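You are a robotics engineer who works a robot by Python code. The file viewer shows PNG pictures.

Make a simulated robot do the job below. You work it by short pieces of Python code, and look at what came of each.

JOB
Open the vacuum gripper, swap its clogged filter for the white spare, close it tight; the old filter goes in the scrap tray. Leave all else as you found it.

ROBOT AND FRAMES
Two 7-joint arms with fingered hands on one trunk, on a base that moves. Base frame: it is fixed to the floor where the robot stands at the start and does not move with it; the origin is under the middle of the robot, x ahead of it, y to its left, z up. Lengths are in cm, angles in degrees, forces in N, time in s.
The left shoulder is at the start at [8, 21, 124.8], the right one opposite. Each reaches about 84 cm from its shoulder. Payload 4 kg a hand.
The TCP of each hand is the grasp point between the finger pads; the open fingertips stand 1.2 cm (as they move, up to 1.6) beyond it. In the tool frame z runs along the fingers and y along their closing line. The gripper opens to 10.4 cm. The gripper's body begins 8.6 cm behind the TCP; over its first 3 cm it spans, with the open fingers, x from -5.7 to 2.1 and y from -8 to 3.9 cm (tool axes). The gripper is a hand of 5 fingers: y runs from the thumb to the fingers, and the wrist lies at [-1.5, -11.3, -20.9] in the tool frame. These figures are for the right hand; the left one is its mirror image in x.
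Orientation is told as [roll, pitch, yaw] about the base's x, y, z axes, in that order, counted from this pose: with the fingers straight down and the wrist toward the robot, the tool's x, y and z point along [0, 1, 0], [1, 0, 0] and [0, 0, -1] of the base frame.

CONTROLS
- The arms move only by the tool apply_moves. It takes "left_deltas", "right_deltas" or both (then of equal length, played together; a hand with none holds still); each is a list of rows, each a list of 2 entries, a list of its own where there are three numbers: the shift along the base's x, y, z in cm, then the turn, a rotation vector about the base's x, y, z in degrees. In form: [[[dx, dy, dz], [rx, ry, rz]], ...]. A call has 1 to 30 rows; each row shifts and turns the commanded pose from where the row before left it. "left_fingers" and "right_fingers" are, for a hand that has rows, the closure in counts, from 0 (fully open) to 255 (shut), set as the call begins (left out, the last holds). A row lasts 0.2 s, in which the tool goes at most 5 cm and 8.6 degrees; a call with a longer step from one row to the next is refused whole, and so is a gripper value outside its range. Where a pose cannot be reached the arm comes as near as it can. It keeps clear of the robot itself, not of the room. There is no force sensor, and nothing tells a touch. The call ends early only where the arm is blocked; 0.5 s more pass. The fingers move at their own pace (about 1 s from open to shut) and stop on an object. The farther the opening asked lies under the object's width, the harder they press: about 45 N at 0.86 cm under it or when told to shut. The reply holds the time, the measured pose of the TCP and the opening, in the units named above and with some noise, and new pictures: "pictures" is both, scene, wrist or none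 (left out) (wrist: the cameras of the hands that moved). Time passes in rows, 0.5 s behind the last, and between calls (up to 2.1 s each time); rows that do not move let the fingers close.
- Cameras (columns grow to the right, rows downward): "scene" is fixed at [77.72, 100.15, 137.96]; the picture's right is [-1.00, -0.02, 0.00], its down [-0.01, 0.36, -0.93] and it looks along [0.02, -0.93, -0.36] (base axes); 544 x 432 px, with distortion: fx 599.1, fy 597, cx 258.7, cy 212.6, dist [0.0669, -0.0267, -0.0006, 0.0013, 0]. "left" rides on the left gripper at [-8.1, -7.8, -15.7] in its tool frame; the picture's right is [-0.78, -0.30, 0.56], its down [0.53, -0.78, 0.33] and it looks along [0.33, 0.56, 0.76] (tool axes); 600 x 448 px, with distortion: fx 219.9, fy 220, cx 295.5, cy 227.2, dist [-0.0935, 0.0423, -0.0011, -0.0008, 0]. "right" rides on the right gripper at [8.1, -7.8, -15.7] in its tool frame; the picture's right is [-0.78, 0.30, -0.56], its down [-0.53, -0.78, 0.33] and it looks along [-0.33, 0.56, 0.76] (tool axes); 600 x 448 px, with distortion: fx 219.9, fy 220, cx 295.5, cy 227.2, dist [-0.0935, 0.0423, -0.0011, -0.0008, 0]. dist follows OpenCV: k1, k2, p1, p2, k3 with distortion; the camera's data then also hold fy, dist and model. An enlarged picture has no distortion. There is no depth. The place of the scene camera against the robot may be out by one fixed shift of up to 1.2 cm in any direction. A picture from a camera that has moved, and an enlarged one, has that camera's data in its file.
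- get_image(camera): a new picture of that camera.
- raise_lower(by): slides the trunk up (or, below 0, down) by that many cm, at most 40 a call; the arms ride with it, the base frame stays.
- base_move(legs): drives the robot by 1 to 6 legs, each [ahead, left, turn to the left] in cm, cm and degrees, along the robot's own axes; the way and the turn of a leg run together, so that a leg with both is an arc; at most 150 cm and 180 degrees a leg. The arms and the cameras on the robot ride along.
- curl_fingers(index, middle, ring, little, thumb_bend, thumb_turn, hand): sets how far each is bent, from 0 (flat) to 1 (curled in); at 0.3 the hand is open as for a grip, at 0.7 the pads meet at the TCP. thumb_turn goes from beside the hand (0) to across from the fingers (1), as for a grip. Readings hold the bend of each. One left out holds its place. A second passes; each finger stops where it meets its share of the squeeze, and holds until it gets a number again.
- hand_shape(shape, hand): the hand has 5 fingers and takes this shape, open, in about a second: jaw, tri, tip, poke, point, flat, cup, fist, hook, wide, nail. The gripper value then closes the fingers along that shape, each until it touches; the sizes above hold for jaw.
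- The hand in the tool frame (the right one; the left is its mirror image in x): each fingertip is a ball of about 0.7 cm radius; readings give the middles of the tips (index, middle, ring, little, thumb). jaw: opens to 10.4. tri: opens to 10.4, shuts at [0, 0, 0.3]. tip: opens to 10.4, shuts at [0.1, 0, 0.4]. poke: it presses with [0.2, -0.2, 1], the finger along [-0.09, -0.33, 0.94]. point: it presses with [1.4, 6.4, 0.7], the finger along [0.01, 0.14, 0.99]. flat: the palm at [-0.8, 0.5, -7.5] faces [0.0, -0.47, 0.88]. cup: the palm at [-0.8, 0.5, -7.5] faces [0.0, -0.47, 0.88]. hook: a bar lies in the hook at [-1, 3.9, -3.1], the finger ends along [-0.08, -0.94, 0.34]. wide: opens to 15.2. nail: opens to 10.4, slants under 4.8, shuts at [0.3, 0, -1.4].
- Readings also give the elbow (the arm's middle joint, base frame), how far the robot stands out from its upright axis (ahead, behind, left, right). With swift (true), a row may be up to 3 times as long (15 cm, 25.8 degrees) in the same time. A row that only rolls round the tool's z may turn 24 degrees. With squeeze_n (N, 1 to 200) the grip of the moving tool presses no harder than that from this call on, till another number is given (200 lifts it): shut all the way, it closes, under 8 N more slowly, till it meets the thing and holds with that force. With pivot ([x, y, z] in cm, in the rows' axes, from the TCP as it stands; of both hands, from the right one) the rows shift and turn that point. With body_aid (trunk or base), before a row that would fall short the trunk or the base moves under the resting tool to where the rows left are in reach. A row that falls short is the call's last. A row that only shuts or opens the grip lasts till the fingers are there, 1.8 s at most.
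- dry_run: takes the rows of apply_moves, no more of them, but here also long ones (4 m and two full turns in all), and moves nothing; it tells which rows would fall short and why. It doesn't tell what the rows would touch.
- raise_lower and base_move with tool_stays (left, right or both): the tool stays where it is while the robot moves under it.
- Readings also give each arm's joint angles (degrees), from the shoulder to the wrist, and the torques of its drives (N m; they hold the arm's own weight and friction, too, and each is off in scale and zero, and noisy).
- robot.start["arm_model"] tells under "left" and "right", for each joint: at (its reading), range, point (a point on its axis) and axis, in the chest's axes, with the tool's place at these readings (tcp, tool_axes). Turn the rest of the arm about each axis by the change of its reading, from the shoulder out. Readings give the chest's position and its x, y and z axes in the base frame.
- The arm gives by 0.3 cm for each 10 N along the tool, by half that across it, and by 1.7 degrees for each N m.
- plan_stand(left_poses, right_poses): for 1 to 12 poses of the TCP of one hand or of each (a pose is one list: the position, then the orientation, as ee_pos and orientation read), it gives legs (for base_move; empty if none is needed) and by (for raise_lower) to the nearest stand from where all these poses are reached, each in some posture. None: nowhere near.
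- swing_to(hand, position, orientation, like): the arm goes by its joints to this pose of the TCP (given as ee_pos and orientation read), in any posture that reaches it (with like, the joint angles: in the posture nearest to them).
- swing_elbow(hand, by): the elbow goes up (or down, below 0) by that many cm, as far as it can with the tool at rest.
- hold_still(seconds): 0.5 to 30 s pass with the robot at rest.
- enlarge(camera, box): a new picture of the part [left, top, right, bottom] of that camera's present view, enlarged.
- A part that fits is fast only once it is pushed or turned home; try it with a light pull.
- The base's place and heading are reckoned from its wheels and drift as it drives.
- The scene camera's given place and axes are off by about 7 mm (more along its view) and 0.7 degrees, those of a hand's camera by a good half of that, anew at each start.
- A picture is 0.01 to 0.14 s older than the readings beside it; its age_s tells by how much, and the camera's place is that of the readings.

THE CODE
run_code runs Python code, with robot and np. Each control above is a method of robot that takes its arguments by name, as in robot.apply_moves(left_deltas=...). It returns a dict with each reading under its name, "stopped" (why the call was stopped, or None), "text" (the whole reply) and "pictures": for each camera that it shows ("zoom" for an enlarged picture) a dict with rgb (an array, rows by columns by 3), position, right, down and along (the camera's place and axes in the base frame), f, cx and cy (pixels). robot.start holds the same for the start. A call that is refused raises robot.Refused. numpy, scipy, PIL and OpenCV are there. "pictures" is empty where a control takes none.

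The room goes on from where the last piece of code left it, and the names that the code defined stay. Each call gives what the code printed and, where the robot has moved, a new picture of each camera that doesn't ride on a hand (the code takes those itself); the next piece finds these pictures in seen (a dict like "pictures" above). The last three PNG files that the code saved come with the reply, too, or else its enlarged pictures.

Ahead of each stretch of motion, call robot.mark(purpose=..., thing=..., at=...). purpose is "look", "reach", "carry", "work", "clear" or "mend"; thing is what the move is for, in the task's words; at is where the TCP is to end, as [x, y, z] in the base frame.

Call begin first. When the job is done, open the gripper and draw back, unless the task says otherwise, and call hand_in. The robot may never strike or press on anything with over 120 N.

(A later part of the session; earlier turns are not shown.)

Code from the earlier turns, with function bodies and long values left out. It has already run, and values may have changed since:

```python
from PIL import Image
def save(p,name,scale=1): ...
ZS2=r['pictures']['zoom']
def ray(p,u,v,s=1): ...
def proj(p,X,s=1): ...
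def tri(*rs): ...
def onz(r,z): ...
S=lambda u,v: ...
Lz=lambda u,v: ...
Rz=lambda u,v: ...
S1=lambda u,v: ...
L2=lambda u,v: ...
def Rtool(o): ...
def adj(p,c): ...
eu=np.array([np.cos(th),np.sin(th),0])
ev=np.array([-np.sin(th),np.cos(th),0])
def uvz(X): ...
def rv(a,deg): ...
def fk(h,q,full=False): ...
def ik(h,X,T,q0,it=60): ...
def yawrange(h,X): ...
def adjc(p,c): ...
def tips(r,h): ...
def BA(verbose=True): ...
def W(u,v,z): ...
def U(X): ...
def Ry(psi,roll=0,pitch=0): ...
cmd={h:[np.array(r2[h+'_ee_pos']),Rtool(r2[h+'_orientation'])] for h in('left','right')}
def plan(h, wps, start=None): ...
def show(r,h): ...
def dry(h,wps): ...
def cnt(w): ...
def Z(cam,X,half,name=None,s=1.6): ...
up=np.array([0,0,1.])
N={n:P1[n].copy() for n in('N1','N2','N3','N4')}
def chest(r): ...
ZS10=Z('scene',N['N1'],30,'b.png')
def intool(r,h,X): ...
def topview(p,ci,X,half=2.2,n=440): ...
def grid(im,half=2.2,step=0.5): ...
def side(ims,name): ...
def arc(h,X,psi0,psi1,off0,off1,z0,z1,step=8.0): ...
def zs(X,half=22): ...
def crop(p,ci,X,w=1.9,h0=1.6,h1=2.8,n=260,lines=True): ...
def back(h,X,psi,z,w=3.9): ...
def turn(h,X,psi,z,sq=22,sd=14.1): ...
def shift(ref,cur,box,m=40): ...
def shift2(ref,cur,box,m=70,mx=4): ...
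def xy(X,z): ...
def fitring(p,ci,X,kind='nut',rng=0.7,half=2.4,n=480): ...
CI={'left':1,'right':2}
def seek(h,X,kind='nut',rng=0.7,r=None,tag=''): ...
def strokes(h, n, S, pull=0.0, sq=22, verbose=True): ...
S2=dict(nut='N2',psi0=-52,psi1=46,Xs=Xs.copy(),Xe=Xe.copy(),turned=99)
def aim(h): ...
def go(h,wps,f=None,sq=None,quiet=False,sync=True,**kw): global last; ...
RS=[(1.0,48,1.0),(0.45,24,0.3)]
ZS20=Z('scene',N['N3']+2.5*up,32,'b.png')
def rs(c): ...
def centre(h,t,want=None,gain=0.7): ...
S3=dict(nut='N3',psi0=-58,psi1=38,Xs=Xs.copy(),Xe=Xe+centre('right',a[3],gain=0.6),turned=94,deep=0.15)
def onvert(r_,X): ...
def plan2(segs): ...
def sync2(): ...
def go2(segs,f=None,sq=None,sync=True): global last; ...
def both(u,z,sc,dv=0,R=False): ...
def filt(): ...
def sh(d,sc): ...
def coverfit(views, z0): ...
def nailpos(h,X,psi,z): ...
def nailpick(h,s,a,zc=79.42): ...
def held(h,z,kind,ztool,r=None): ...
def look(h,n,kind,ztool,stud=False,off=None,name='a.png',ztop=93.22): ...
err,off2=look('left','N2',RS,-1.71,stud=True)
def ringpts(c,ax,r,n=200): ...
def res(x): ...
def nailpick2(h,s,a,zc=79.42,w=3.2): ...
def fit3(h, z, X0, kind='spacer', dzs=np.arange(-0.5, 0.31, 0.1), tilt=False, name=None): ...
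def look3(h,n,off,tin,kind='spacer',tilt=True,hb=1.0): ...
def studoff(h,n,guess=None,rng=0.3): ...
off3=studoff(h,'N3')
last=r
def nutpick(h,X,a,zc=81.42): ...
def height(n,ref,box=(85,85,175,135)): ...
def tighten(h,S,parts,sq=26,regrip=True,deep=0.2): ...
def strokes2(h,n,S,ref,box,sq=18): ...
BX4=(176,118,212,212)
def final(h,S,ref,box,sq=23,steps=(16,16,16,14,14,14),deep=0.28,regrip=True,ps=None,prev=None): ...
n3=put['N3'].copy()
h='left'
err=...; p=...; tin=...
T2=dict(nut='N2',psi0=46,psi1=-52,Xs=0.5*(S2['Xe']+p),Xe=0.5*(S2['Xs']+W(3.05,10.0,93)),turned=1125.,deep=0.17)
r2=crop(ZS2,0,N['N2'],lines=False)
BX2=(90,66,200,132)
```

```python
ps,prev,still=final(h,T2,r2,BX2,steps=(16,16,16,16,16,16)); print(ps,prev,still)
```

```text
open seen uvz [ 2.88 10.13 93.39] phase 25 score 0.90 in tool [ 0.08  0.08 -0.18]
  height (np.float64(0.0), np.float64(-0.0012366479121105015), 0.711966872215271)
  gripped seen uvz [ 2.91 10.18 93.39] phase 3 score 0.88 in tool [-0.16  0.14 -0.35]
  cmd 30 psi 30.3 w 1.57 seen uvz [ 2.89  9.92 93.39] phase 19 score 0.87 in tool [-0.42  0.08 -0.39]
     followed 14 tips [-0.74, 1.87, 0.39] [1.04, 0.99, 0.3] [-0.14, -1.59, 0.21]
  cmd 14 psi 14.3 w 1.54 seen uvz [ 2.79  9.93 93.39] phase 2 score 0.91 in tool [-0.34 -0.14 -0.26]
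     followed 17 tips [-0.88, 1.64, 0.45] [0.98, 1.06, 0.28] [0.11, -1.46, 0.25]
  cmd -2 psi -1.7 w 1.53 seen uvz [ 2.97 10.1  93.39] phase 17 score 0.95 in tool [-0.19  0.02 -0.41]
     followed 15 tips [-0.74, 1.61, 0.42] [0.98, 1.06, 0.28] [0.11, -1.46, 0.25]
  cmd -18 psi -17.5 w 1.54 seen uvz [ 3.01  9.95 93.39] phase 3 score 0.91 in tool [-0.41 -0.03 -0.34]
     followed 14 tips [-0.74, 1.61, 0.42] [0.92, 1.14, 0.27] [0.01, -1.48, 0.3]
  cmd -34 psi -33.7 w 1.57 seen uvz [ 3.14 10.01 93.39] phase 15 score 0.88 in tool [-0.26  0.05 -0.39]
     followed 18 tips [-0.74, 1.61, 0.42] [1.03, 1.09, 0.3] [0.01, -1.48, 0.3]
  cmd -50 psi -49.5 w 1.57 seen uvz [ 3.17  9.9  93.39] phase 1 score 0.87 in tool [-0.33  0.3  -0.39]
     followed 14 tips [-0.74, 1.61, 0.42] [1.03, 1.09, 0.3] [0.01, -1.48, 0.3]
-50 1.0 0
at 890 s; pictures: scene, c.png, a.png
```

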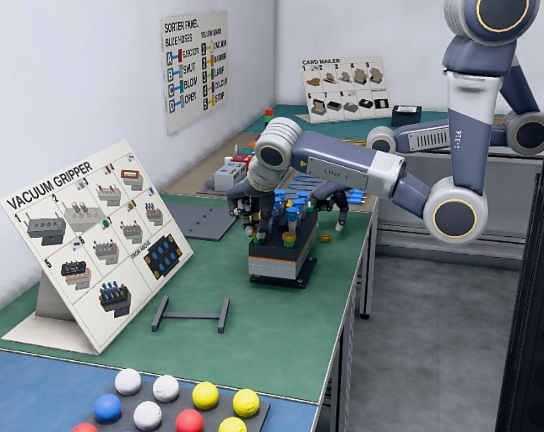

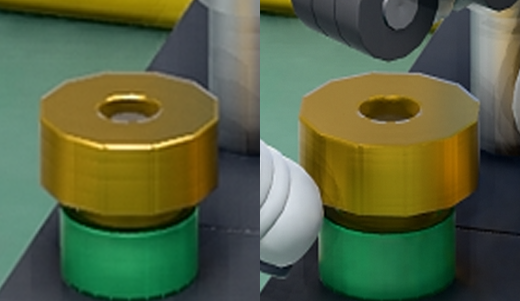

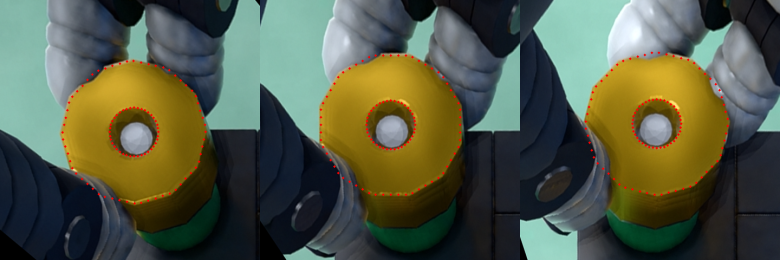

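```python
ps,prev,still=final(h,T2,r2,BX2,steps=(16,16,16,16,16,16)); print(ps,prev,still)
```

```text
open seen uvz [ 2.89 10.08 93.39] phase 2 score 0.89 in tool [-0.01 -0.03 -0.28]
  height (np.float64(0.0), np.float64(-0.016685033010111913), 0.7363724708557129)
  gripped seen uvz [ 2.84 10.14 93.39] phase 1 score 0.88 in tool [ 0.12 -0.04 -0.27]
  cmd 30 psi 30.4 w 1.62 seen uvz [ 3.03  9.84 93.39] phase 2 score 0.91 in tool [-0.44  0.01 -0.44]
     followed -1 tips [-0.78, 1.56, 0.48] [0.85, 1.21, 0.29] [-0.38, -1.74, 0.2]
  cmd 14 psi 14.7 w 1.54 seen uvz [ 2.97 10.04 93.39] phase 19 score 0.94 in tool [-0.21 -0.02 -0.33]
     followed 13 tips [-0.82, 1.72, 0.49] [0.85, 1.21, 0.29] [-0.16, -1.56, 0.19]
  cmd -2 psi -1.1 w 1.48 seen uvz [ 2.99 10.02 93.39] phase 5 score 0.94 in tool [-0.31 -0.13 -0.36]
     followed 14 tips [-1.13, 1.63, 0.54] [0.94, 1.13, 0.28] [-0.02, -1.64, 0.15]
  cmd -18 psi -17.2 w 1.48 seen uvz [ 3.1  10.16 93.39] phase 5 score 0.90 in tool [-0.19 -0.01 -0.35]
     followed 0 tips [-1.07, 1.56, 0.54] [0.95, 1.07, 0.23] [-0.26, -1.61, 0.13]
  cmd -34 psi -33.2 w 1.41 seen uvz [ 3.01 10.01 93.39] phase 28 score 0.79 in tool [-0.38 -0.01 -0.34]
     followed 7 tips [-0.9, 1.74, 0.49] [0.87, 0.88, 0.19] [0.53, -1.28, 0.13]
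  cmd -50 psi -49.1 w 0.69 seen uvz [ 3.13 10.05 93.39] phase 28 score 0.75 in tool [-0.76 -0.25 -0.3 ]
     followed 0 tips [-0.79, 1.63, 0.5] [0.87, 0.33, 0.05] [0.96, -0.85, 0.03]
-50 28.0 16
at 900 s; pictures: scene, c.png, a.png
```

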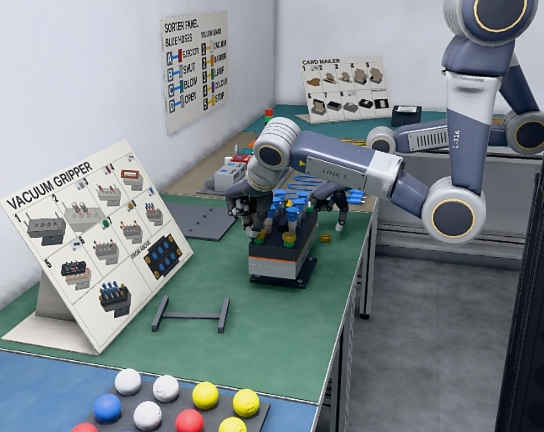

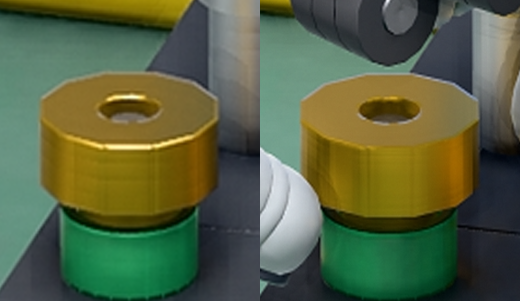

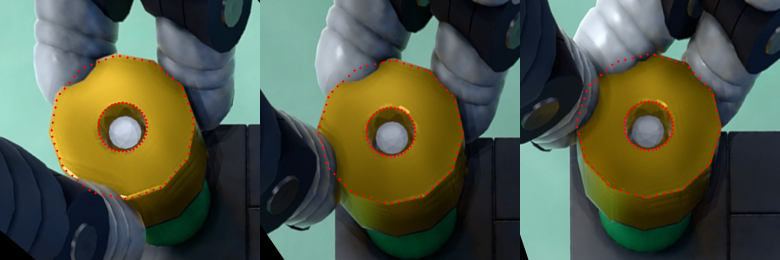

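```python
X=N['N2']
robot.mark(purpose='clear',thing='tight back left nut',at=list(xy(X,96.5)))
r=go(h,[(None,None),(None,None),(cmd[h][0]+0.6*up,None,0.6),(xy(cmd[h][0],96.3)+1.0*ev,Ry(-35),1.5)],f=cnt(4.4),sync=False)
Xm,ph,v,t=seek(h,X,'nut',tag='released N2')
Xm,ph,v1,t=seek(h,N['N1'],'nut',tag='N1'); side([v,v1],'a.png')
ims=[]
for n_ in ('N1','N2'):
    c=crop(zs(N[n_],22),0,N[n_],lines=False); rr=crop(ZS2,0,N[n_],lines=False); ims+=[rr,c]
    print(n_,'top',shift2(rr,c,(90,66,200,132),m=20),'side',shift2(rr,c,(60,130,200,225),m=20),'spacer',shift2(rr,c,(55,240,205,285),m=10))
    if n_=='N1': print('  vs ZS10',shift2(crop(ZS10,0,N[n_],lines=False),c,(90,66,180,132),m=20))
side(ims,'c.png')
```

```text
t902.6 left uvz [ 2.68 10.8  96.25] psi -34.8 err [ 0.06  0.15 -0.05] [-0.3  -0.26  0.2 ] w 4.5 tips [-0.92, 2.94, 0.37] [0.05, -3.03, 0.38] stop None
  released N2 seen uvz [ 3.06  9.93 93.39] phase 28 score 0.99 in tool [-0.5   0.79  2.86]
  N1 seen uvz [-3.13  9.89 93.4 ] phase 15 score 0.92 in tool [-4.07 -4.27  2.82]
N1 top (np.float64(-0.014619883040935672), np.float64(-0.03006877584589852), 0.7805606722831726) side (np.float64(-0.029239766081871343), np.float64(-0.031080645514510525), 0.8534672260284424) spacer (np.float64(-0.043859649122807015), np.float64(-0.008671766920396458), 0.9312030673027039)
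  vs ZS10 (np.float64(0.0), np.float64(-0.015488006610270827), 0.8541422486305237)
N2 top (np.float64(0.014619883040935672), np.float64(-0.025835402353465205), 0.8590507507324219) side (np.float64(0.0), np.float64(-0.025487861960952044), 0.9136441349983215) spacer (np.float64(-0.014619883040935672), np.float64(-0.03214174304266422), 0.9574049711227417)
at 903 s; pictures: scene, a.png, c.png
```

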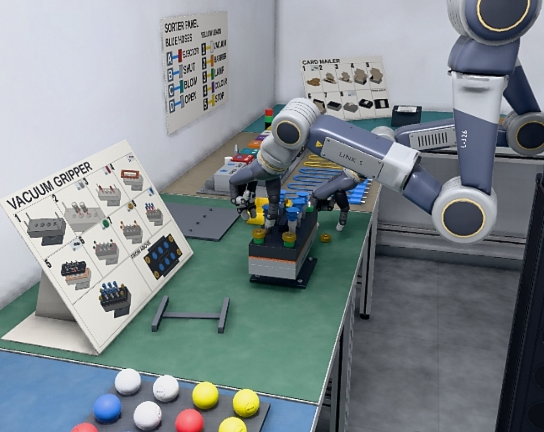

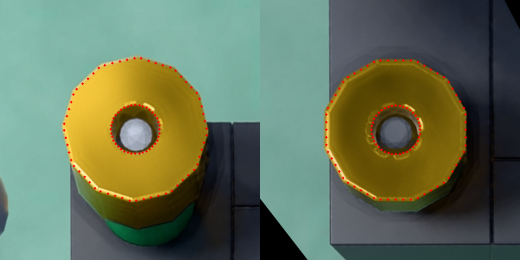

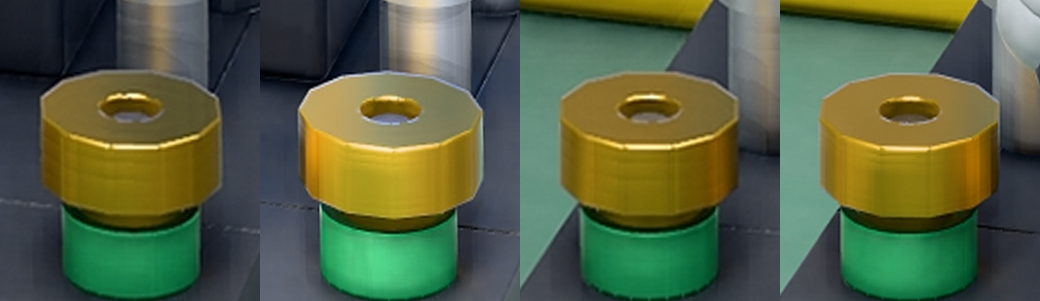

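```python
print(robot.start['left_ee_pos'],robot.start['left_orientation'],robot.start['right_ee_pos'])
print({k:v for k,v in last.items() if k not in('text','pictures') and 'finger' not in k and 'torq' not in k})
wps=[(W(0.5,15,99),Ry(-25),4),(W(-18,27,104),Ry(5),4.5)]
dry(h,wps); print(W(-18,27,104))
```

```text
[54.89, 7.81, 104.17] [0.1, 0.0, 0.0] [39.4, -30.01, 102.26]
{'stopped': None, 't': 902.6, 'left_ee_pos': [79.72, -9.42, 96.25], 'left_orientation': [0.0, -0.4, -49.2], 'left_grip_width': 4.5, 'left_shape': 'tri', 'left_bend': [0.53, 0.53, 0.95, 0.96, 0.52, 1.0], 'left_joint angles': [10.1, 3.6, -16.0, 105.0, 18.5, -75.4, -28.0], 'left_elbow': [47.5, 10.07, 105.81], 'right_ee_pos': [63.85, -36.02, 84.03], 'right_orientation': [-0.1, 0.0, -13.6], 'right_grip_width': 3.98, 'right_shape': 'tri', 'right_bend': [0.53, 0.54, 0.95, 0.96, 0.56, 1.0], 'right_joint angles': [-5.7, -23.6, 2.3, 101.8, -1.8, -41.3, 4.1], 'right_elbow': [23.33, -28.93, 109.19], "left joints allow a turn about the tool's z of": [190.0, -110.0], 'trunk travel left (down, up)': [-73.3, 10.7], 'robot x, y, heading': [33.69, -8.69, -14.3], 'stands out': [50.5, 27.0, 28.5, 28.1], 'chest position': [34.33, -8.91, 135.69], 'chest axes': [[0.9687, -0.2481, -0.0011], [0.2481, 0.9687, 0.0002], [0.001, -0.0005, 1.0]]}
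8 left hand would fall short: row 8 (row 8: the arm would meet the robot's body; short by 3.6 cm and 5.0 degrees; the last pose is in reach with the trunk moved by 5.0 cm; with body_aid the robot looks for a place from which the rows are in reach)
left fingertips at the last pose, as now bent (base frame): [[66.4, 10.0, 103.5], [66.8, 11.7, 103.5], [63.4, 13.9, 109.5], [63.5, 15.1, 110.1], [60.8, 11.8, 103.6]]
[ 63.72  11.41 104.  ]
at 903 s; pictures: scene
```

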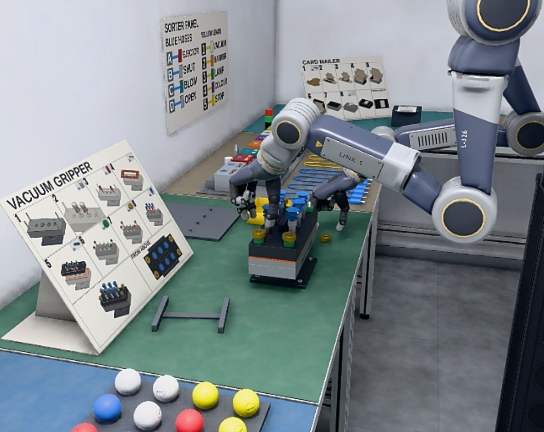

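```python
wps=[(W(1.8,15,99.5),Ry(-26),4),(W(-1,30,103),Ry(0),4.5)]
dry(h,wps)
robot.mark(purpose='clear',thing='vacuum gripper',at=list(W(-1,30,103)))
r=go(h,wps,f=cnt(7))
h='right'
cmd[h][1]=Rtool(last['right_orientation'])
a=seek(h,n3,'nut')
robot.mark(purpose='reach',thing='nut for the front right stud',at=list(xy(n3,81.42)))
p,a=nutpick(h,n3,a,zc=81.36)
```

```text
6 every row is in reach
left fingertips at the last pose, as now bent (base frame): [[83.5, 8.5, 102.6], [84.1, 10.2, 102.6], [80.9, 12.7, 108.6], [81.1, 13.8, 109.2], [78.0, 10.8, 102.6]]
   resync [-0.   -0.01 -0.08]
t904.7 left uvz [ -1.    30.01 103.12] psi 0.1 err [0.   0.01 0.12] [ 0.1  -0.02  0.1 ] w 6.86 tips [-0.84, 4.25, 0.4] [0.01, -4.32, 0.26] stop None
   seen uvz [ -5.97 -18.98  81.57] phase 12 score 0.89 in tool [-0.11  0.11  2.47]
t906.3 right uvz [ -5.98 -18.88  81.43] psi 0.8 err [ 0.01 -0.04  0.07] [0. 0. 0.] w 3.98 tips [0.87, 2.76, 0.44] [-0.16, -2.88, 0.32] stop None
   seen uvz [ -6.05 -18.78  81.57] phase 12 score 0.86 in tool [ 0.1  -0.07 -0.14]
t908.2 right uvz [ -6.   -18.9   81.47] psi 0.8 err [-0.01 -0.05  0.11] [0. 0. 0.] w 2.02 tips [0.91, 1.53, 0.4] [0.04, -1.87, 0.3] stop None
   seen uvz [ -6.18 -18.82  81.57] phase 27 score 0.80 in tool [ 0.08 -0.18 -0.1 ]
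at 908 s; pictures: scene, a.png, b.png
```

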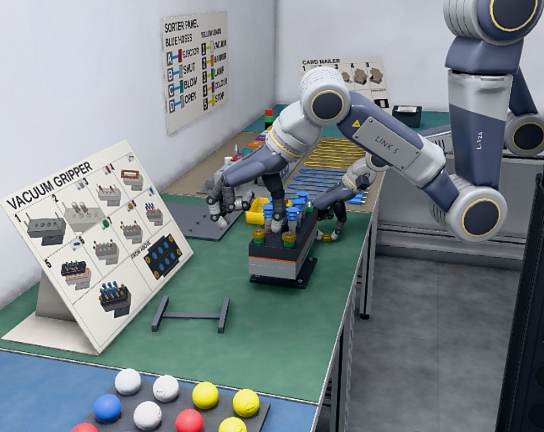

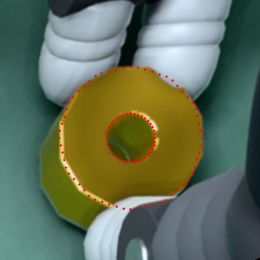

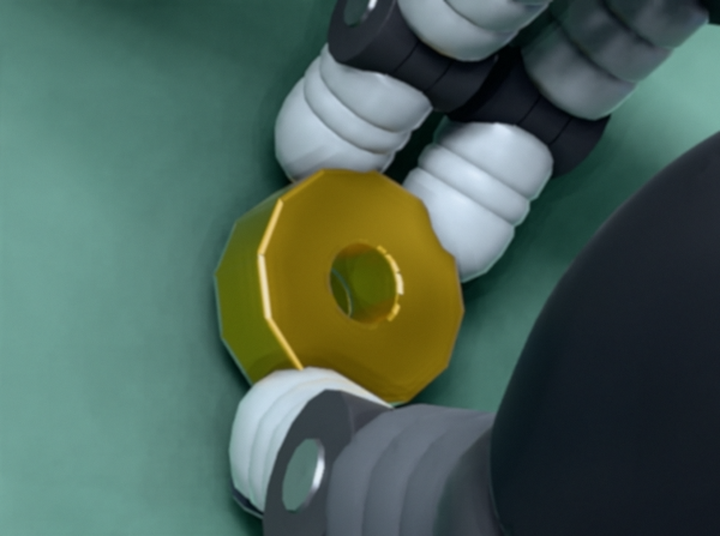

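```python
psi=38
q=xy(N['N3']-0.15*eu-0.2*ev,95.6)-Ry(psi)@np.array([0.05,-0.15,0])
robot.mark(purpose='carry',thing='nut onto the front right stud',at=list(xy(q,93.6)))
wps=[(xy(p,83.0),None,0.8),(W(-5.8,-18.9,90),Ry(13),3.7),(W(-4.8,-16.5,95.3),Ry(27),3.0),(xy(q,96.1)-2.2*ev,Ry(psi),3),(q,None,2.3),(None,None)]
r=go(h,wps)
err,tin=look3(h,'N3',off3,[0.05,-0.15,-0.08],kind='nut',hb=1.4)
Sp=fitring(Z(h,xy(N['N3'],92),34),CI[h],W(-3.2,-10.2,92.0),RS,rng=0.35); print('spacer',U(Sp[0]),Sp[2]); side([Sp[3]],'a.png')
```

```text
t910.8 right uvz [ -3.02 -10.23  95.57] psi 37.5 err [ 0.03 -0.08 -0.03] [ 0.05  0.13 -0.5 ] w 1.92 tips [0.91, 1.53, 0.4] [0.04, -1.87, 0.3] stop None
  fit3 top uvz [ -3.14 -10.3   95.56] tilt [0. 0.] ph 23 sc 0.94 in tool [ 0.01 -0.14  0.01]
  fit3 top uvz [ -3.15 -10.3   95.57] tilt [0.9 0.4] ph 23 sc 0.94 in tool [ 0.02 -0.15 -0.  ]
  bottom z 94.16 ERR uv -0.02 0.02
  bottom z 94.17 ERR uv -0.05 0.01
  cup [-2.61 -5.28 96.73] 0.98
spacer [ -3.13 -10.26  92.  ] 0.6604002810581082
at 911 s; pictures: scene, b.png, c.png, a.png
```

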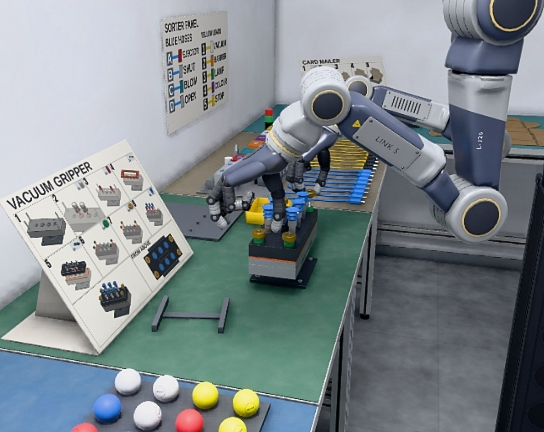

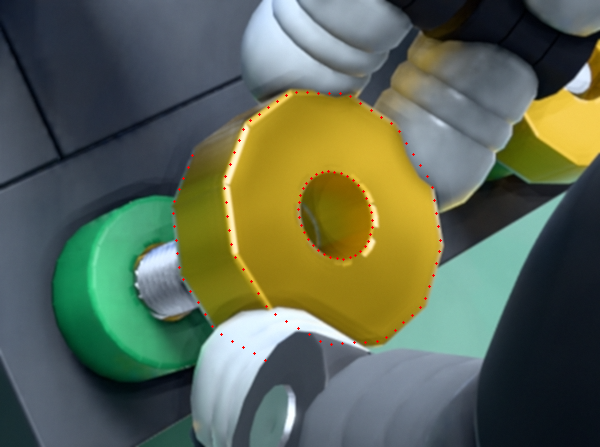

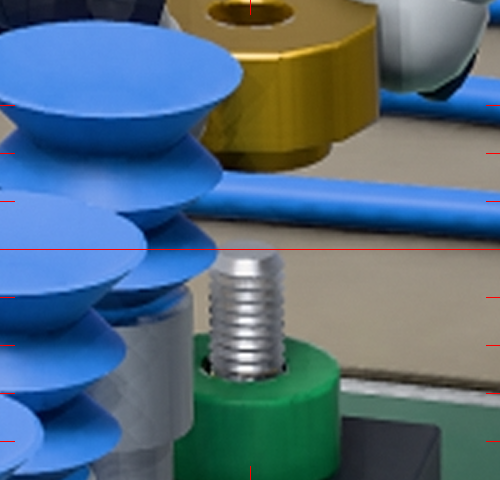

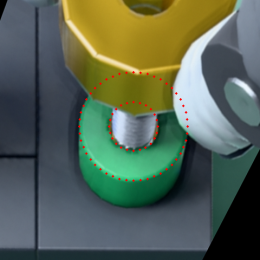

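```python
p=xy(cmd[h][0]+0.05*eu,94.8)
r=go(h,[(p,None,0.4)],sync=False)
err,tin=look3(h,'N3',off3,tin,kind='nut',hb=1.4)
if np.linalg.norm(err)<0.16:
    p=p-0.6*err
    r=go(h,[(xy(p,93.64),None,0.21),(None,None)],sync=False)
    err,tin=look3(h,'N3',off3,tin,kind='nut',hb=1.4)
```

```text
t911.7 right uvz [ -3.04 -10.24  94.65] psi 37.5 err [-0.04 -0.07 -0.15] [ 0.09  0.04 -0.5 ] w 1.92 tips [0.91, 1.53, 0.4] [0.04, -1.87, 0.3] stop None
  fit3 top uvz [ -3.09 -10.28  94.65] tilt [0. 0.] ph 22 sc 0.92 in tool [-0.   -0.07 -0.  ]
  fit3 top uvz [ -3.1  -10.28  94.66] tilt [1.3 0.8] ph 22 sc 0.93 in tool [ 0.01 -0.08 -0.01]
  bottom z 93.25 ERR uv 0.06 -0.00
  bottom z 93.26 ERR uv 0.01 -0.02
  cup [-2.63 -5.24 96.73] 0.99
t913.2 right uvz [ -2.95 -10.2   93.62] psi 37.5 err [ 0.07 -0.07 -0.02] [ 0.26 -0.1  -0.5 ] w 1.9 tips [0.91, 1.53, 0.4] [0.04, -1.87, 0.3] stop None
  fit3 top uvz [ -3.17 -10.24  93.73] tilt [0. 0.] ph 23 sc 0.93 in tool [ 0.1  -0.19 -0.11]
  fit3 top uvz [ -3.15 -10.24  93.71] tilt [ 0.1 -0.1] ph 24 sc 0.93 in tool [ 0.08 -0.18 -0.09]
  bottom z 92.33 ERR uv 0.00 0.05
  bottom z 92.31 ERR uv 0.02 0.06
  cup [-2.66 -5.25 96.73] 0.98
at 913 s; pictures: scene, b.png, c.png
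```

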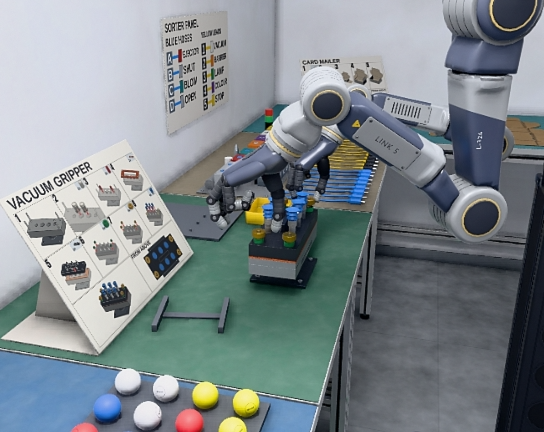

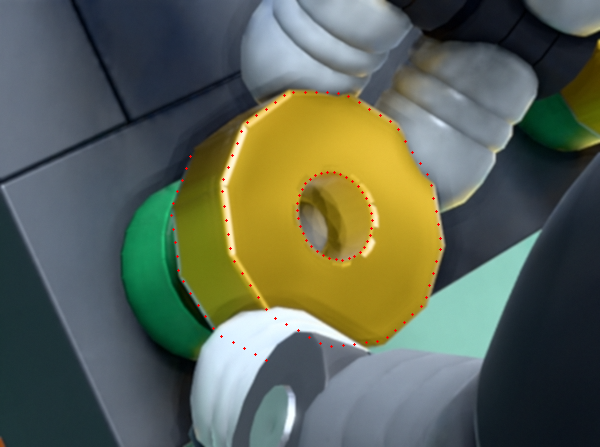

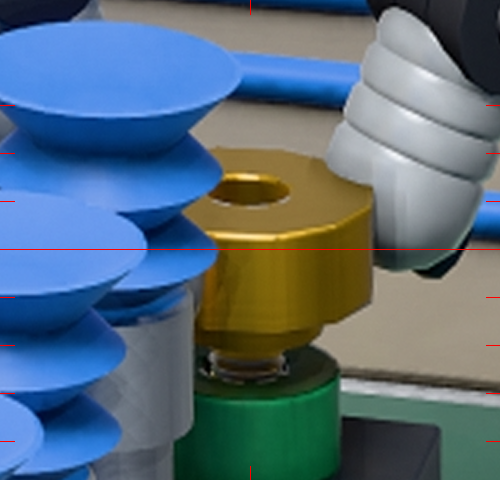

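```python
print(U(p),U(S3['Xe']),U(S3['Xs']))
robot.mark(purpose='work',thing='screw the front right nut down',at=list(xy(N['N3'],93.3)))
T3=dict(nut='N3',psi0=38,psi1=-58,Xs=0.5*(S3['Xe']+p),Xe=S3['Xs'].copy(),turned=1125.,deep=0.17)
r=go(h,[(xy(T3['Xe'],93.58),Ry(-58),4,12.1),(None,None)],sq=16,sync=False)
Xm,ph,v,t=seek(h,xy(N['N3'],93.8),'nut')
r3=crop(ZS20,0,N['N3'],lines=False); BX3=(118,92,205,212)
strokes2(h,4,T3,r3,BX3)
```

```text
[ -3.04 -10.15  94.8 ] [ -3.33 -10.52  93.36] [ -3.2  -10.07  93.28]
t915.2 right uvz [ -3.23 -10.17  93.59] psi -58.4 err [-0.05 -0.09  0.01] [-0.73 -0.33 -0.4 ] w 1.63 tips [0.81, 1.52, 0.48] [-0.09, -1.85, 0.38] stop None
   seen uvz [-3.15 -9.95 93.8 ] phase 21 score 0.63 in tool [ 0.18 -0.14 -0.21]
t920.9 before: h 0.411 (1182 deg, corr 0.87) book 1125 ph 20>17 sc 0.91 0.68 start [ 0.06  0.   -0.16] end [ 0.19  0.12 -0.34] w 1.98 psi -58.3
t927.0 before: h 0.378 (1090 deg, corr 0.86) book 1035 ph 17>20 sc 0.91 0.64 start [ 0.07 -0.02 -0.18] end [ 0.02 -0.01 -0.19] w 1.74 psi -58.2
t932.9 before: h 0.348 (1002 deg, corr 0.87) book 945 ph 19>22 sc 0.87 0.61 start [ 0.08 -0.11 -0.1 ] end [-0.04 -0.01 -0.07] w 1.79 psi -58.2
t938.7 before: h 0.316 (911 deg, corr 0.85) book 855 ph 18>19 sc 0.92 0.66 start [ 0.02  0.12 -0.32] end [-0.22  0.19 -0.16] w 1.89 psi -57.9
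at 939 s; pictures: scene, c.png, a.png
```

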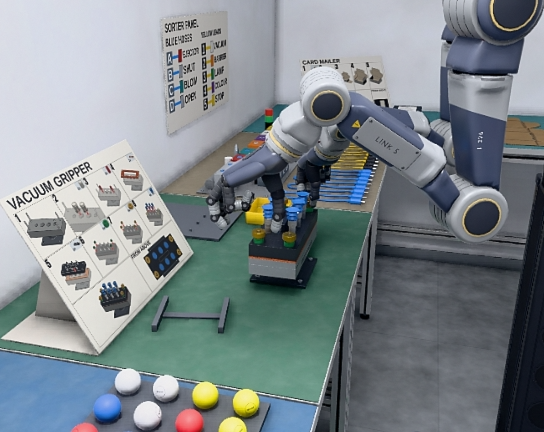

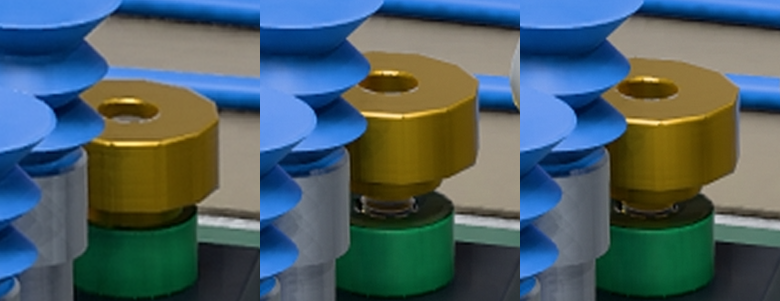

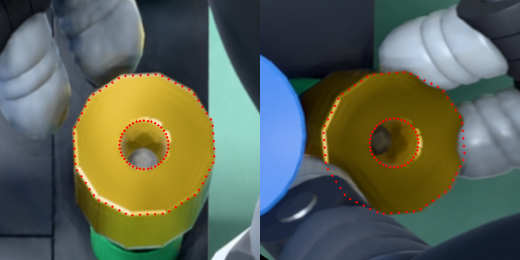

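```python
T3['turned']=820.
strokes2(h,9,T3,r3,BX3)
```

```text
t944.6 before: h 0.286 (823 deg, corr 0.86) book 820 ph 19>19 sc 0.88 0.67 start [ 0.06  0.1  -0.15] end [ 0.18 -0.04 -0.2 ] w 1.99 psi -58.3
t950.6 before: h 0.253 (728 deg, corr 0.86) book 730 ph 19>14 sc 0.88 0.61 start [-0.07  0.05 -0.13] end [-0.25 -0.07 -0.06] w 1.84 psi -58.2
t956.8 before: h 0.219 (632 deg, corr 0.88) book 640 ph 14>5 sc 0.89 0.59 start [ 0.   -0.07 -0.06] end [ 0.09 -0.18 -0.05] w 1.62 psi -58.4
t962.7 before: h 0.186 (535 deg, corr 0.88) book 550 ph 5>4 sc 0.91 0.60 start [-0.18  0.03 -0.2 ] end [-0.12 -0.15 -0.11] w 1.85 psi -58.3
t968.2 before: h 0.152 (439 deg, corr 0.90) book 460 ph 1>27 sc 0.90 0.62 start [-0.12 -0.08 -0.06] end [-0.05 -0.09 -0.26] w 1.87 psi -58.0
t973.6 before: h 0.119 (343 deg, corr 0.91) book 370 ph 26>18 sc 0.93 0.65 start [ 0.05 -0.11 -0.17] end [ 0.18 -0.04 -0.16] w 1.83 psi -57.9
t979.5 before: h 0.084 (241 deg, corr 0.92) book 280 ph 17>9 sc 0.93 0.66 start [-0.14 -0.06 -0.13] end [-0.12  0.11 -0.12] w 1.91 psi -57.9
t985.3 before: h 0.049 (142 deg, corr 0.93) book 190 ph 10>9 sc 0.93 0.71 start [ 0.25 -0.14 -0.2 ] end [ 0.06  0.19 -0.11] w 1.82 psi -58.1
t991.5 before: h 0.018 (52 deg, corr 0.95) book 100 ph 7>9 sc 0.94 0.67 start [-0.06  0.16 -0.16] end [-0.03  0.04 -0.18] w 1.97 psi -57.8
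at 991 s; pictures: scene, c.png, a.png
```

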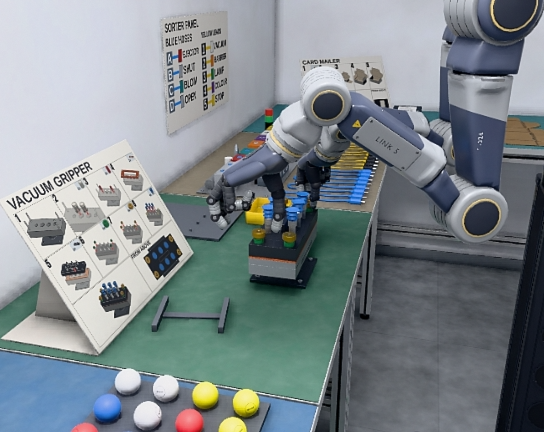

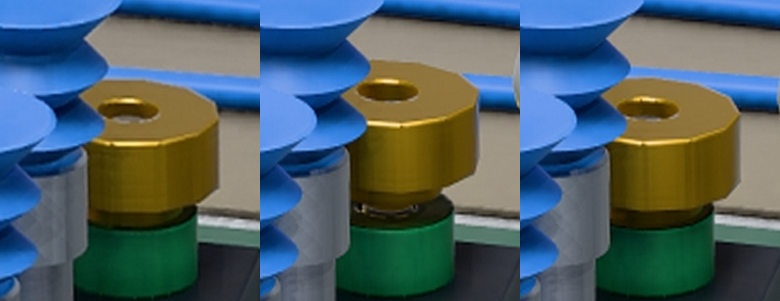

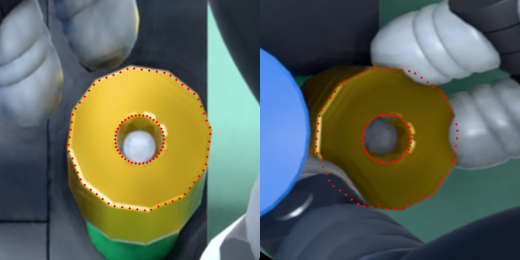

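```python
ps,prev,still=final(h,T3,r3,BX3,steps=(16,16,16,16,16,16)); print(ps,prev,still)
```

```text
open seen uvz [ -3.25 -10.29  93.41] phase 11 score 0.93 in tool [ 0.02  0.15 -0.4 ]
  height (np.float64(-0.014619883040935672), np.float64(-0.0014236951737027419), 0.9594825506210327)
  gripped seen uvz [ -3.23 -10.31  93.41] phase 10 score 0.87 in tool [-0.22 -0.15 -0.32]
  cmd 22 psi 22.3 w 1.66 seen uvz [ -3.37 -10.21  93.41] phase 28 score 0.83 in tool [-0.2  -0.09 -0.22]
     followed 12 tips [1.0, 1.49, 0.33] [-0.97, 1.58, 0.35] [-0.09, -1.67, 0.17]
  cmd 6 psi 6.2 w 1.62 seen uvz [ -3.35 -10.21  93.41] phase 20 score 0.84 in tool [-0.22 -0.2  -0.23]
     followed 8 tips [1.0, 1.49, 0.33] [-0.97, 1.58, 0.35] [-0.34, -1.65, 0.18]
  cmd -10 psi -9.4 w 1.56 seen uvz [ -3.16 -10.23  93.41] phase 11 score 0.79 in tool [-0.13 -0.04 -0.29]
     followed 9 tips [0.94, 1.46, 0.46] [-1.06, 1.52, 0.4] [-0.46, -1.68, 0.26]
  cmd -26 psi -25.7 w 1.46 seen uvz [ -3.42 -10.05  93.41] phase 8 score 0.69 in tool [ 0.   -0.27 -0.25]
     followed 3 tips [0.8, 1.48, 0.45] [-0.89, 1.29, 0.47] [0.13, -1.89, 0.27]
  cmd -42 psi -41.7 w 1.50 seen uvz [ -3.25 -10.07  93.41] phase 11 score 0.72 in tool [-0.   -0.08 -0.24]
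     followed -3 tips [0.77, 1.54, 0.41] [-0.82, 1.42, 0.44] [-0.1, -1.85, 0.26]
-42 11.0 32
at 1000 s; pictures: scene, c.png, a.png
```

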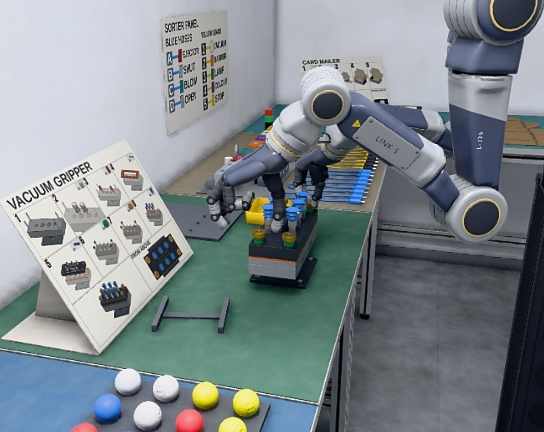

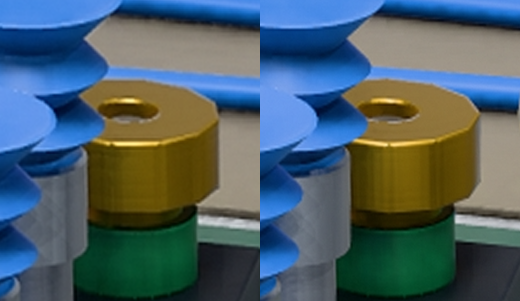

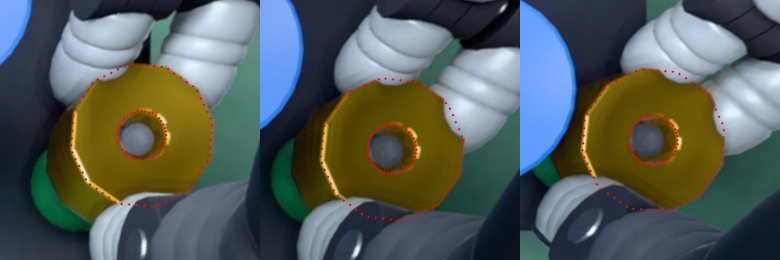

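```python
ps,prev,still=final(h,T3,r3,BX3,sq=26,steps=(16,14,14,14,14)); print(ps,prev,still)
```

```text
open seen uvz [ -3.24 -10.35  93.41] phase 9 score 0.94 in tool [-0.22  0.15 -0.41]
  height (np.float64(-0.014619883040935672), np.float64(-0.002254241347661492), 0.9589565396308899)
  gripped seen uvz [ -3.35 -10.35  93.41] phase 8 score 0.92 in tool [-0.01 -0.28 -0.36]
  cmd 22 psi 22.3 w 1.32 seen uvz [ -3.23 -10.17  93.41] phase 12 score 0.86 in tool [-0.17 -0.07 -0.2 ]
     followed -4 tips [0.91, 1.24, 0.41] [-0.79, 1.58, 0.46] [-0.34, -1.78, 0.15]
  cmd 8 psi 8.3 w 1.29 seen uvz [ -3.2  -10.11  93.41] phase 8 score 0.81 in tool [-0.15 -0.   -0.18]
     followed 4 tips [1.11, 1.09, 0.39] [-0.33, 1.65, 0.4] [-0.39, -1.72, 0.24]
  cmd -6 psi -5.6 w 1.32 seen uvz [ -3.24 -10.17  93.41] phase 3 score 0.80 in tool [-0.11 -0.08 -0.41]
     followed 5 tips [1.14, 1.26, 0.39] [-1.08, 1.44, 0.44] [-0.19, -1.69, 0.19]
  cmd -20 psi -19.7 w 1.31 seen uvz [ -3.23 -10.1   93.41] phase 26 score 0.74 in tool [ 0.17 -0.19 -0.29]
     followed 7 tips [0.86, 1.35, 0.37] [-0.83, 1.39, 0.29] [-0.12, -1.68, 0.17]
  cmd -34 psi -33.8 w 1.37 seen uvz [ -3.27 -10.04  93.41] phase 26 score 0.73 in tool [ 0.72 -0.17 -0.38]
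     followed 0 tips [0.13, 1.52, 0.38] [-1.03, 0.47, 0.19] [0.01, -1.6, 0.22]
-34 26.0 14
at 1009 s; pictures: scene, c.png, a.png
```

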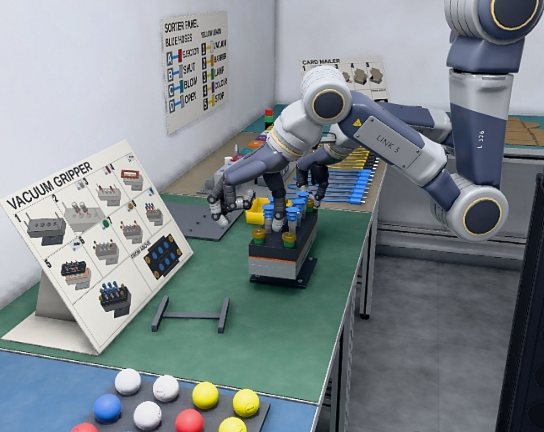

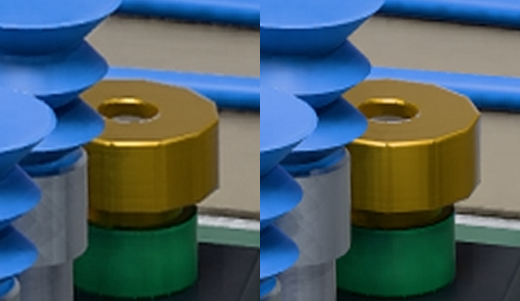

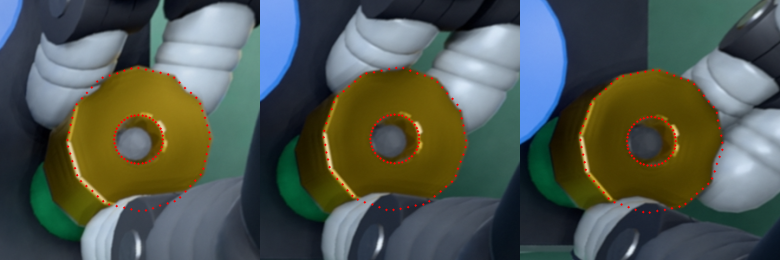

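```python
X=N['N3']
robot.mark(purpose='clear',thing='tight front right nut',at=list(W(-3,-28,103)))
r=go(h,[(None,None),(None,None),(cmd[h][0]+0.6*up,None,0.6),(xy(cmd[h][0],96.3)-0.8*ev,Ry(-25),1.5),(W(-3.3,-15,99.5),Ry(-18),4),(W(-3,-28,103),Ry(0),4.5)],f=cnt(4.6),sync=False)
ims=[];ims2=[]
for n_,bx in (('N1',(60,90,200,225)),('N2',(60,90,200,225)),('N3',BX3),('N4',BX4)):
    c=crop(zs(N[n_],22),0,N[n_],lines=False); rr=crop(ZS2,0,N[n_],lines=False); ims.append(rr); ims2.append(c)
    print(n_,shift2(rr,c,bx,m=20,mx=6))
Image.fromarray(np.vstack([np.hstack(ims),np.hstack(ims2)])).save('c.png')
zR=robot.get_image(camera='right')['pictures']['right']; zL=robot.get_image(camera='left')['pictures']['left']
side([zL['rgb'],zR['rgb']],'a.png')
z=zs(W(0,0,89),62); save(z,'b.png',1.8)
```

```text
t1012.3 right uvz [ -2.99 -28.03 103.07] psi 0.0 err [ 0.   -0.03  0.07] [-0.1  -0.39  0.  ] w 4.63 tips [0.76, 3.06, 0.36] [0.03, -3.11, 0.29] stop None
N1 (np.float64(-0.014619883040935672), np.float64(-0.029617342553292098), 0.8665971755981445)
N2 (np.float64(0.0), np.float64(-0.025576035443105192), 0.9319644570350647)
N3 (np.float64(-0.014619883040935672), np.float64(-0.019246086216809455), 0.9405297040939331)
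N4 (np.float64(-0.043859649122807015), np.float64(-0.03480786773545003), 0.9596354365348816)
at 1012 s; pictures: scene, c.png, a.png, b.png
```

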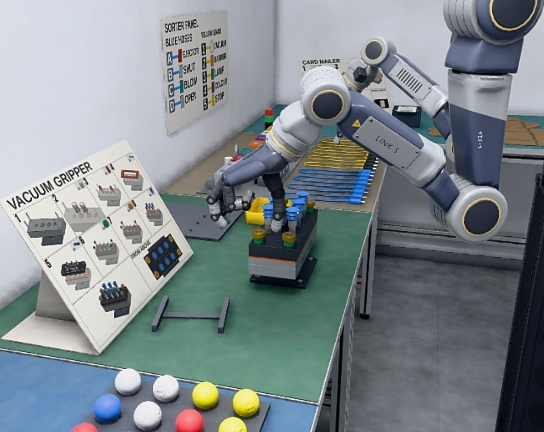

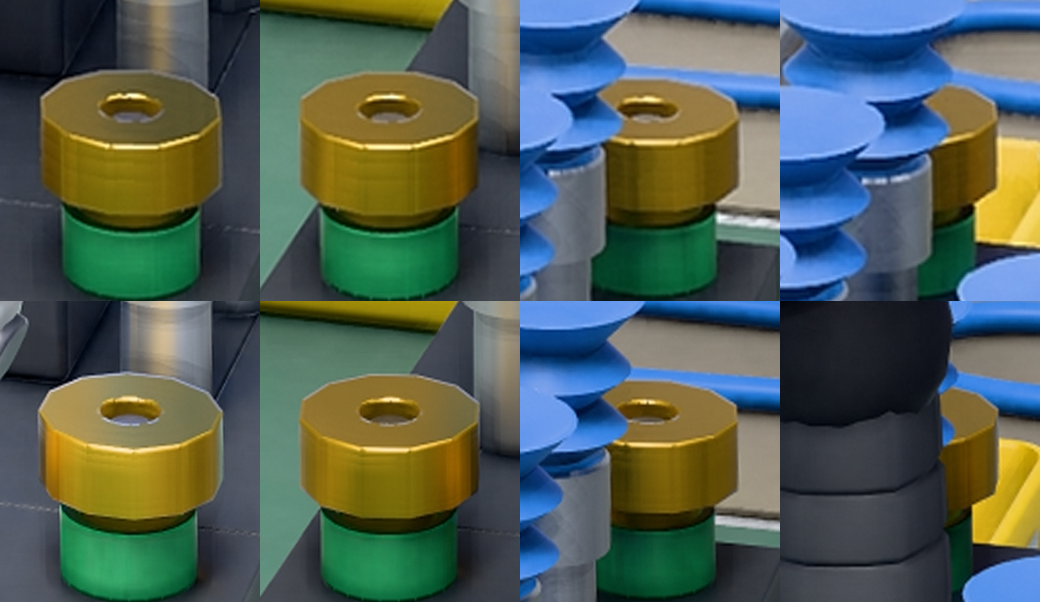

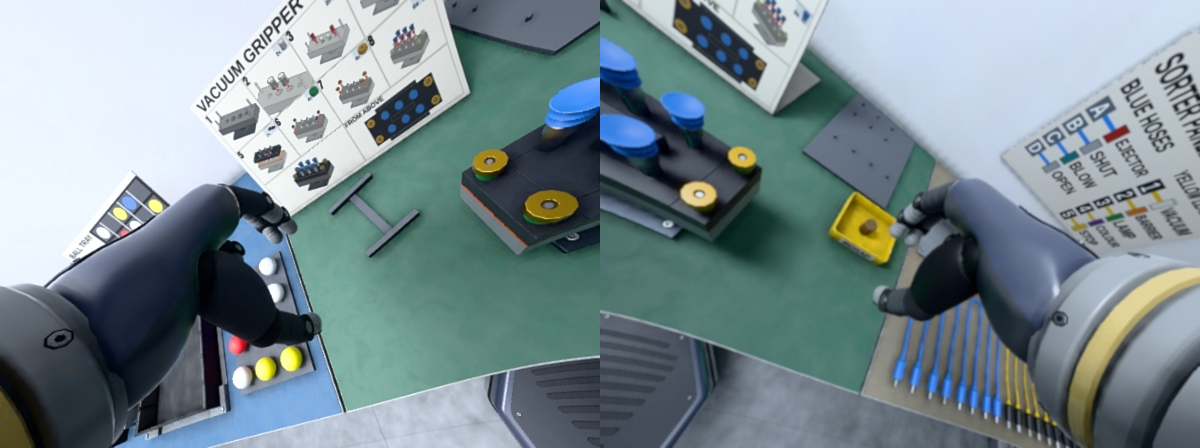

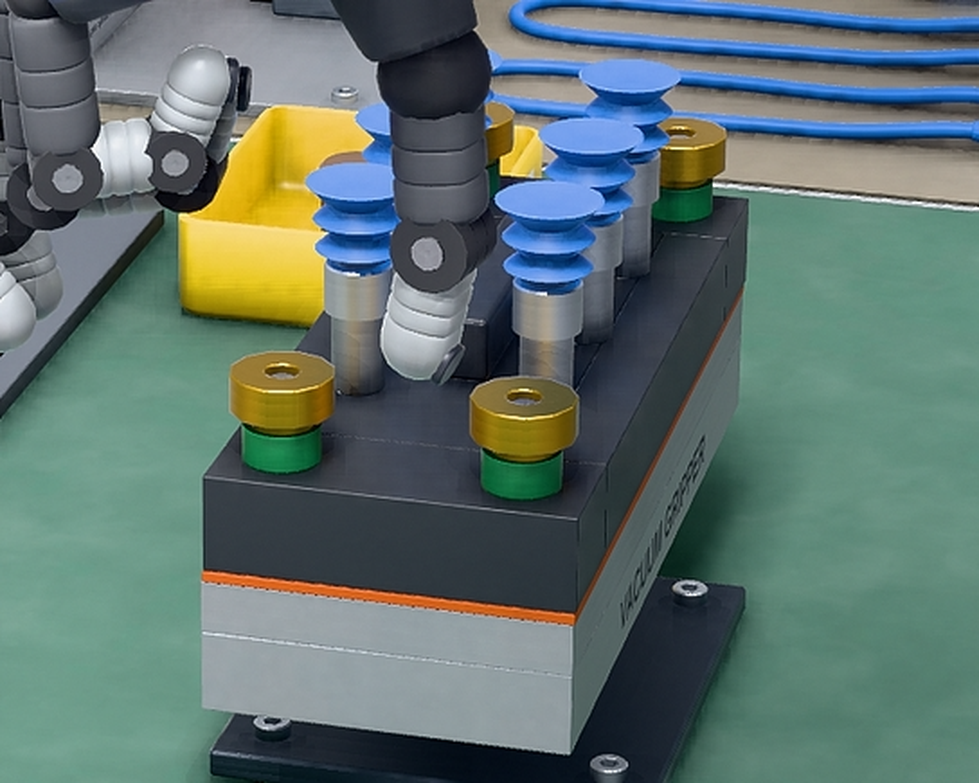

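```python
zt=Z('right',W(11.3,-30,82),50); zc=Z('right',W(0,0,94),110); side([zt['rgb'],zc['rgb']],'a.png')
now=robot.get_image(camera='scene')['pictures']['scene']['rgb']; st=robot.start['pictures']['scene']['rgb']
Image.fromarray(np.hstack([st,now]).astype(np.uint8)).resize((1632,648),Image.LANCZOS).save('b.png')
A=crop(ZS2,0,W(0,0,90),w=12,h0=9,h1=11,n=600,lines=False); B=crop(zs(W(0,0,89),62),0,W(0,0,90),w=12,h0=9,h1=11,n=600,lines=False); side([A,B],'c.png')
```

```text
at 1012 s; pictures: a.png, b.png, c.png
```

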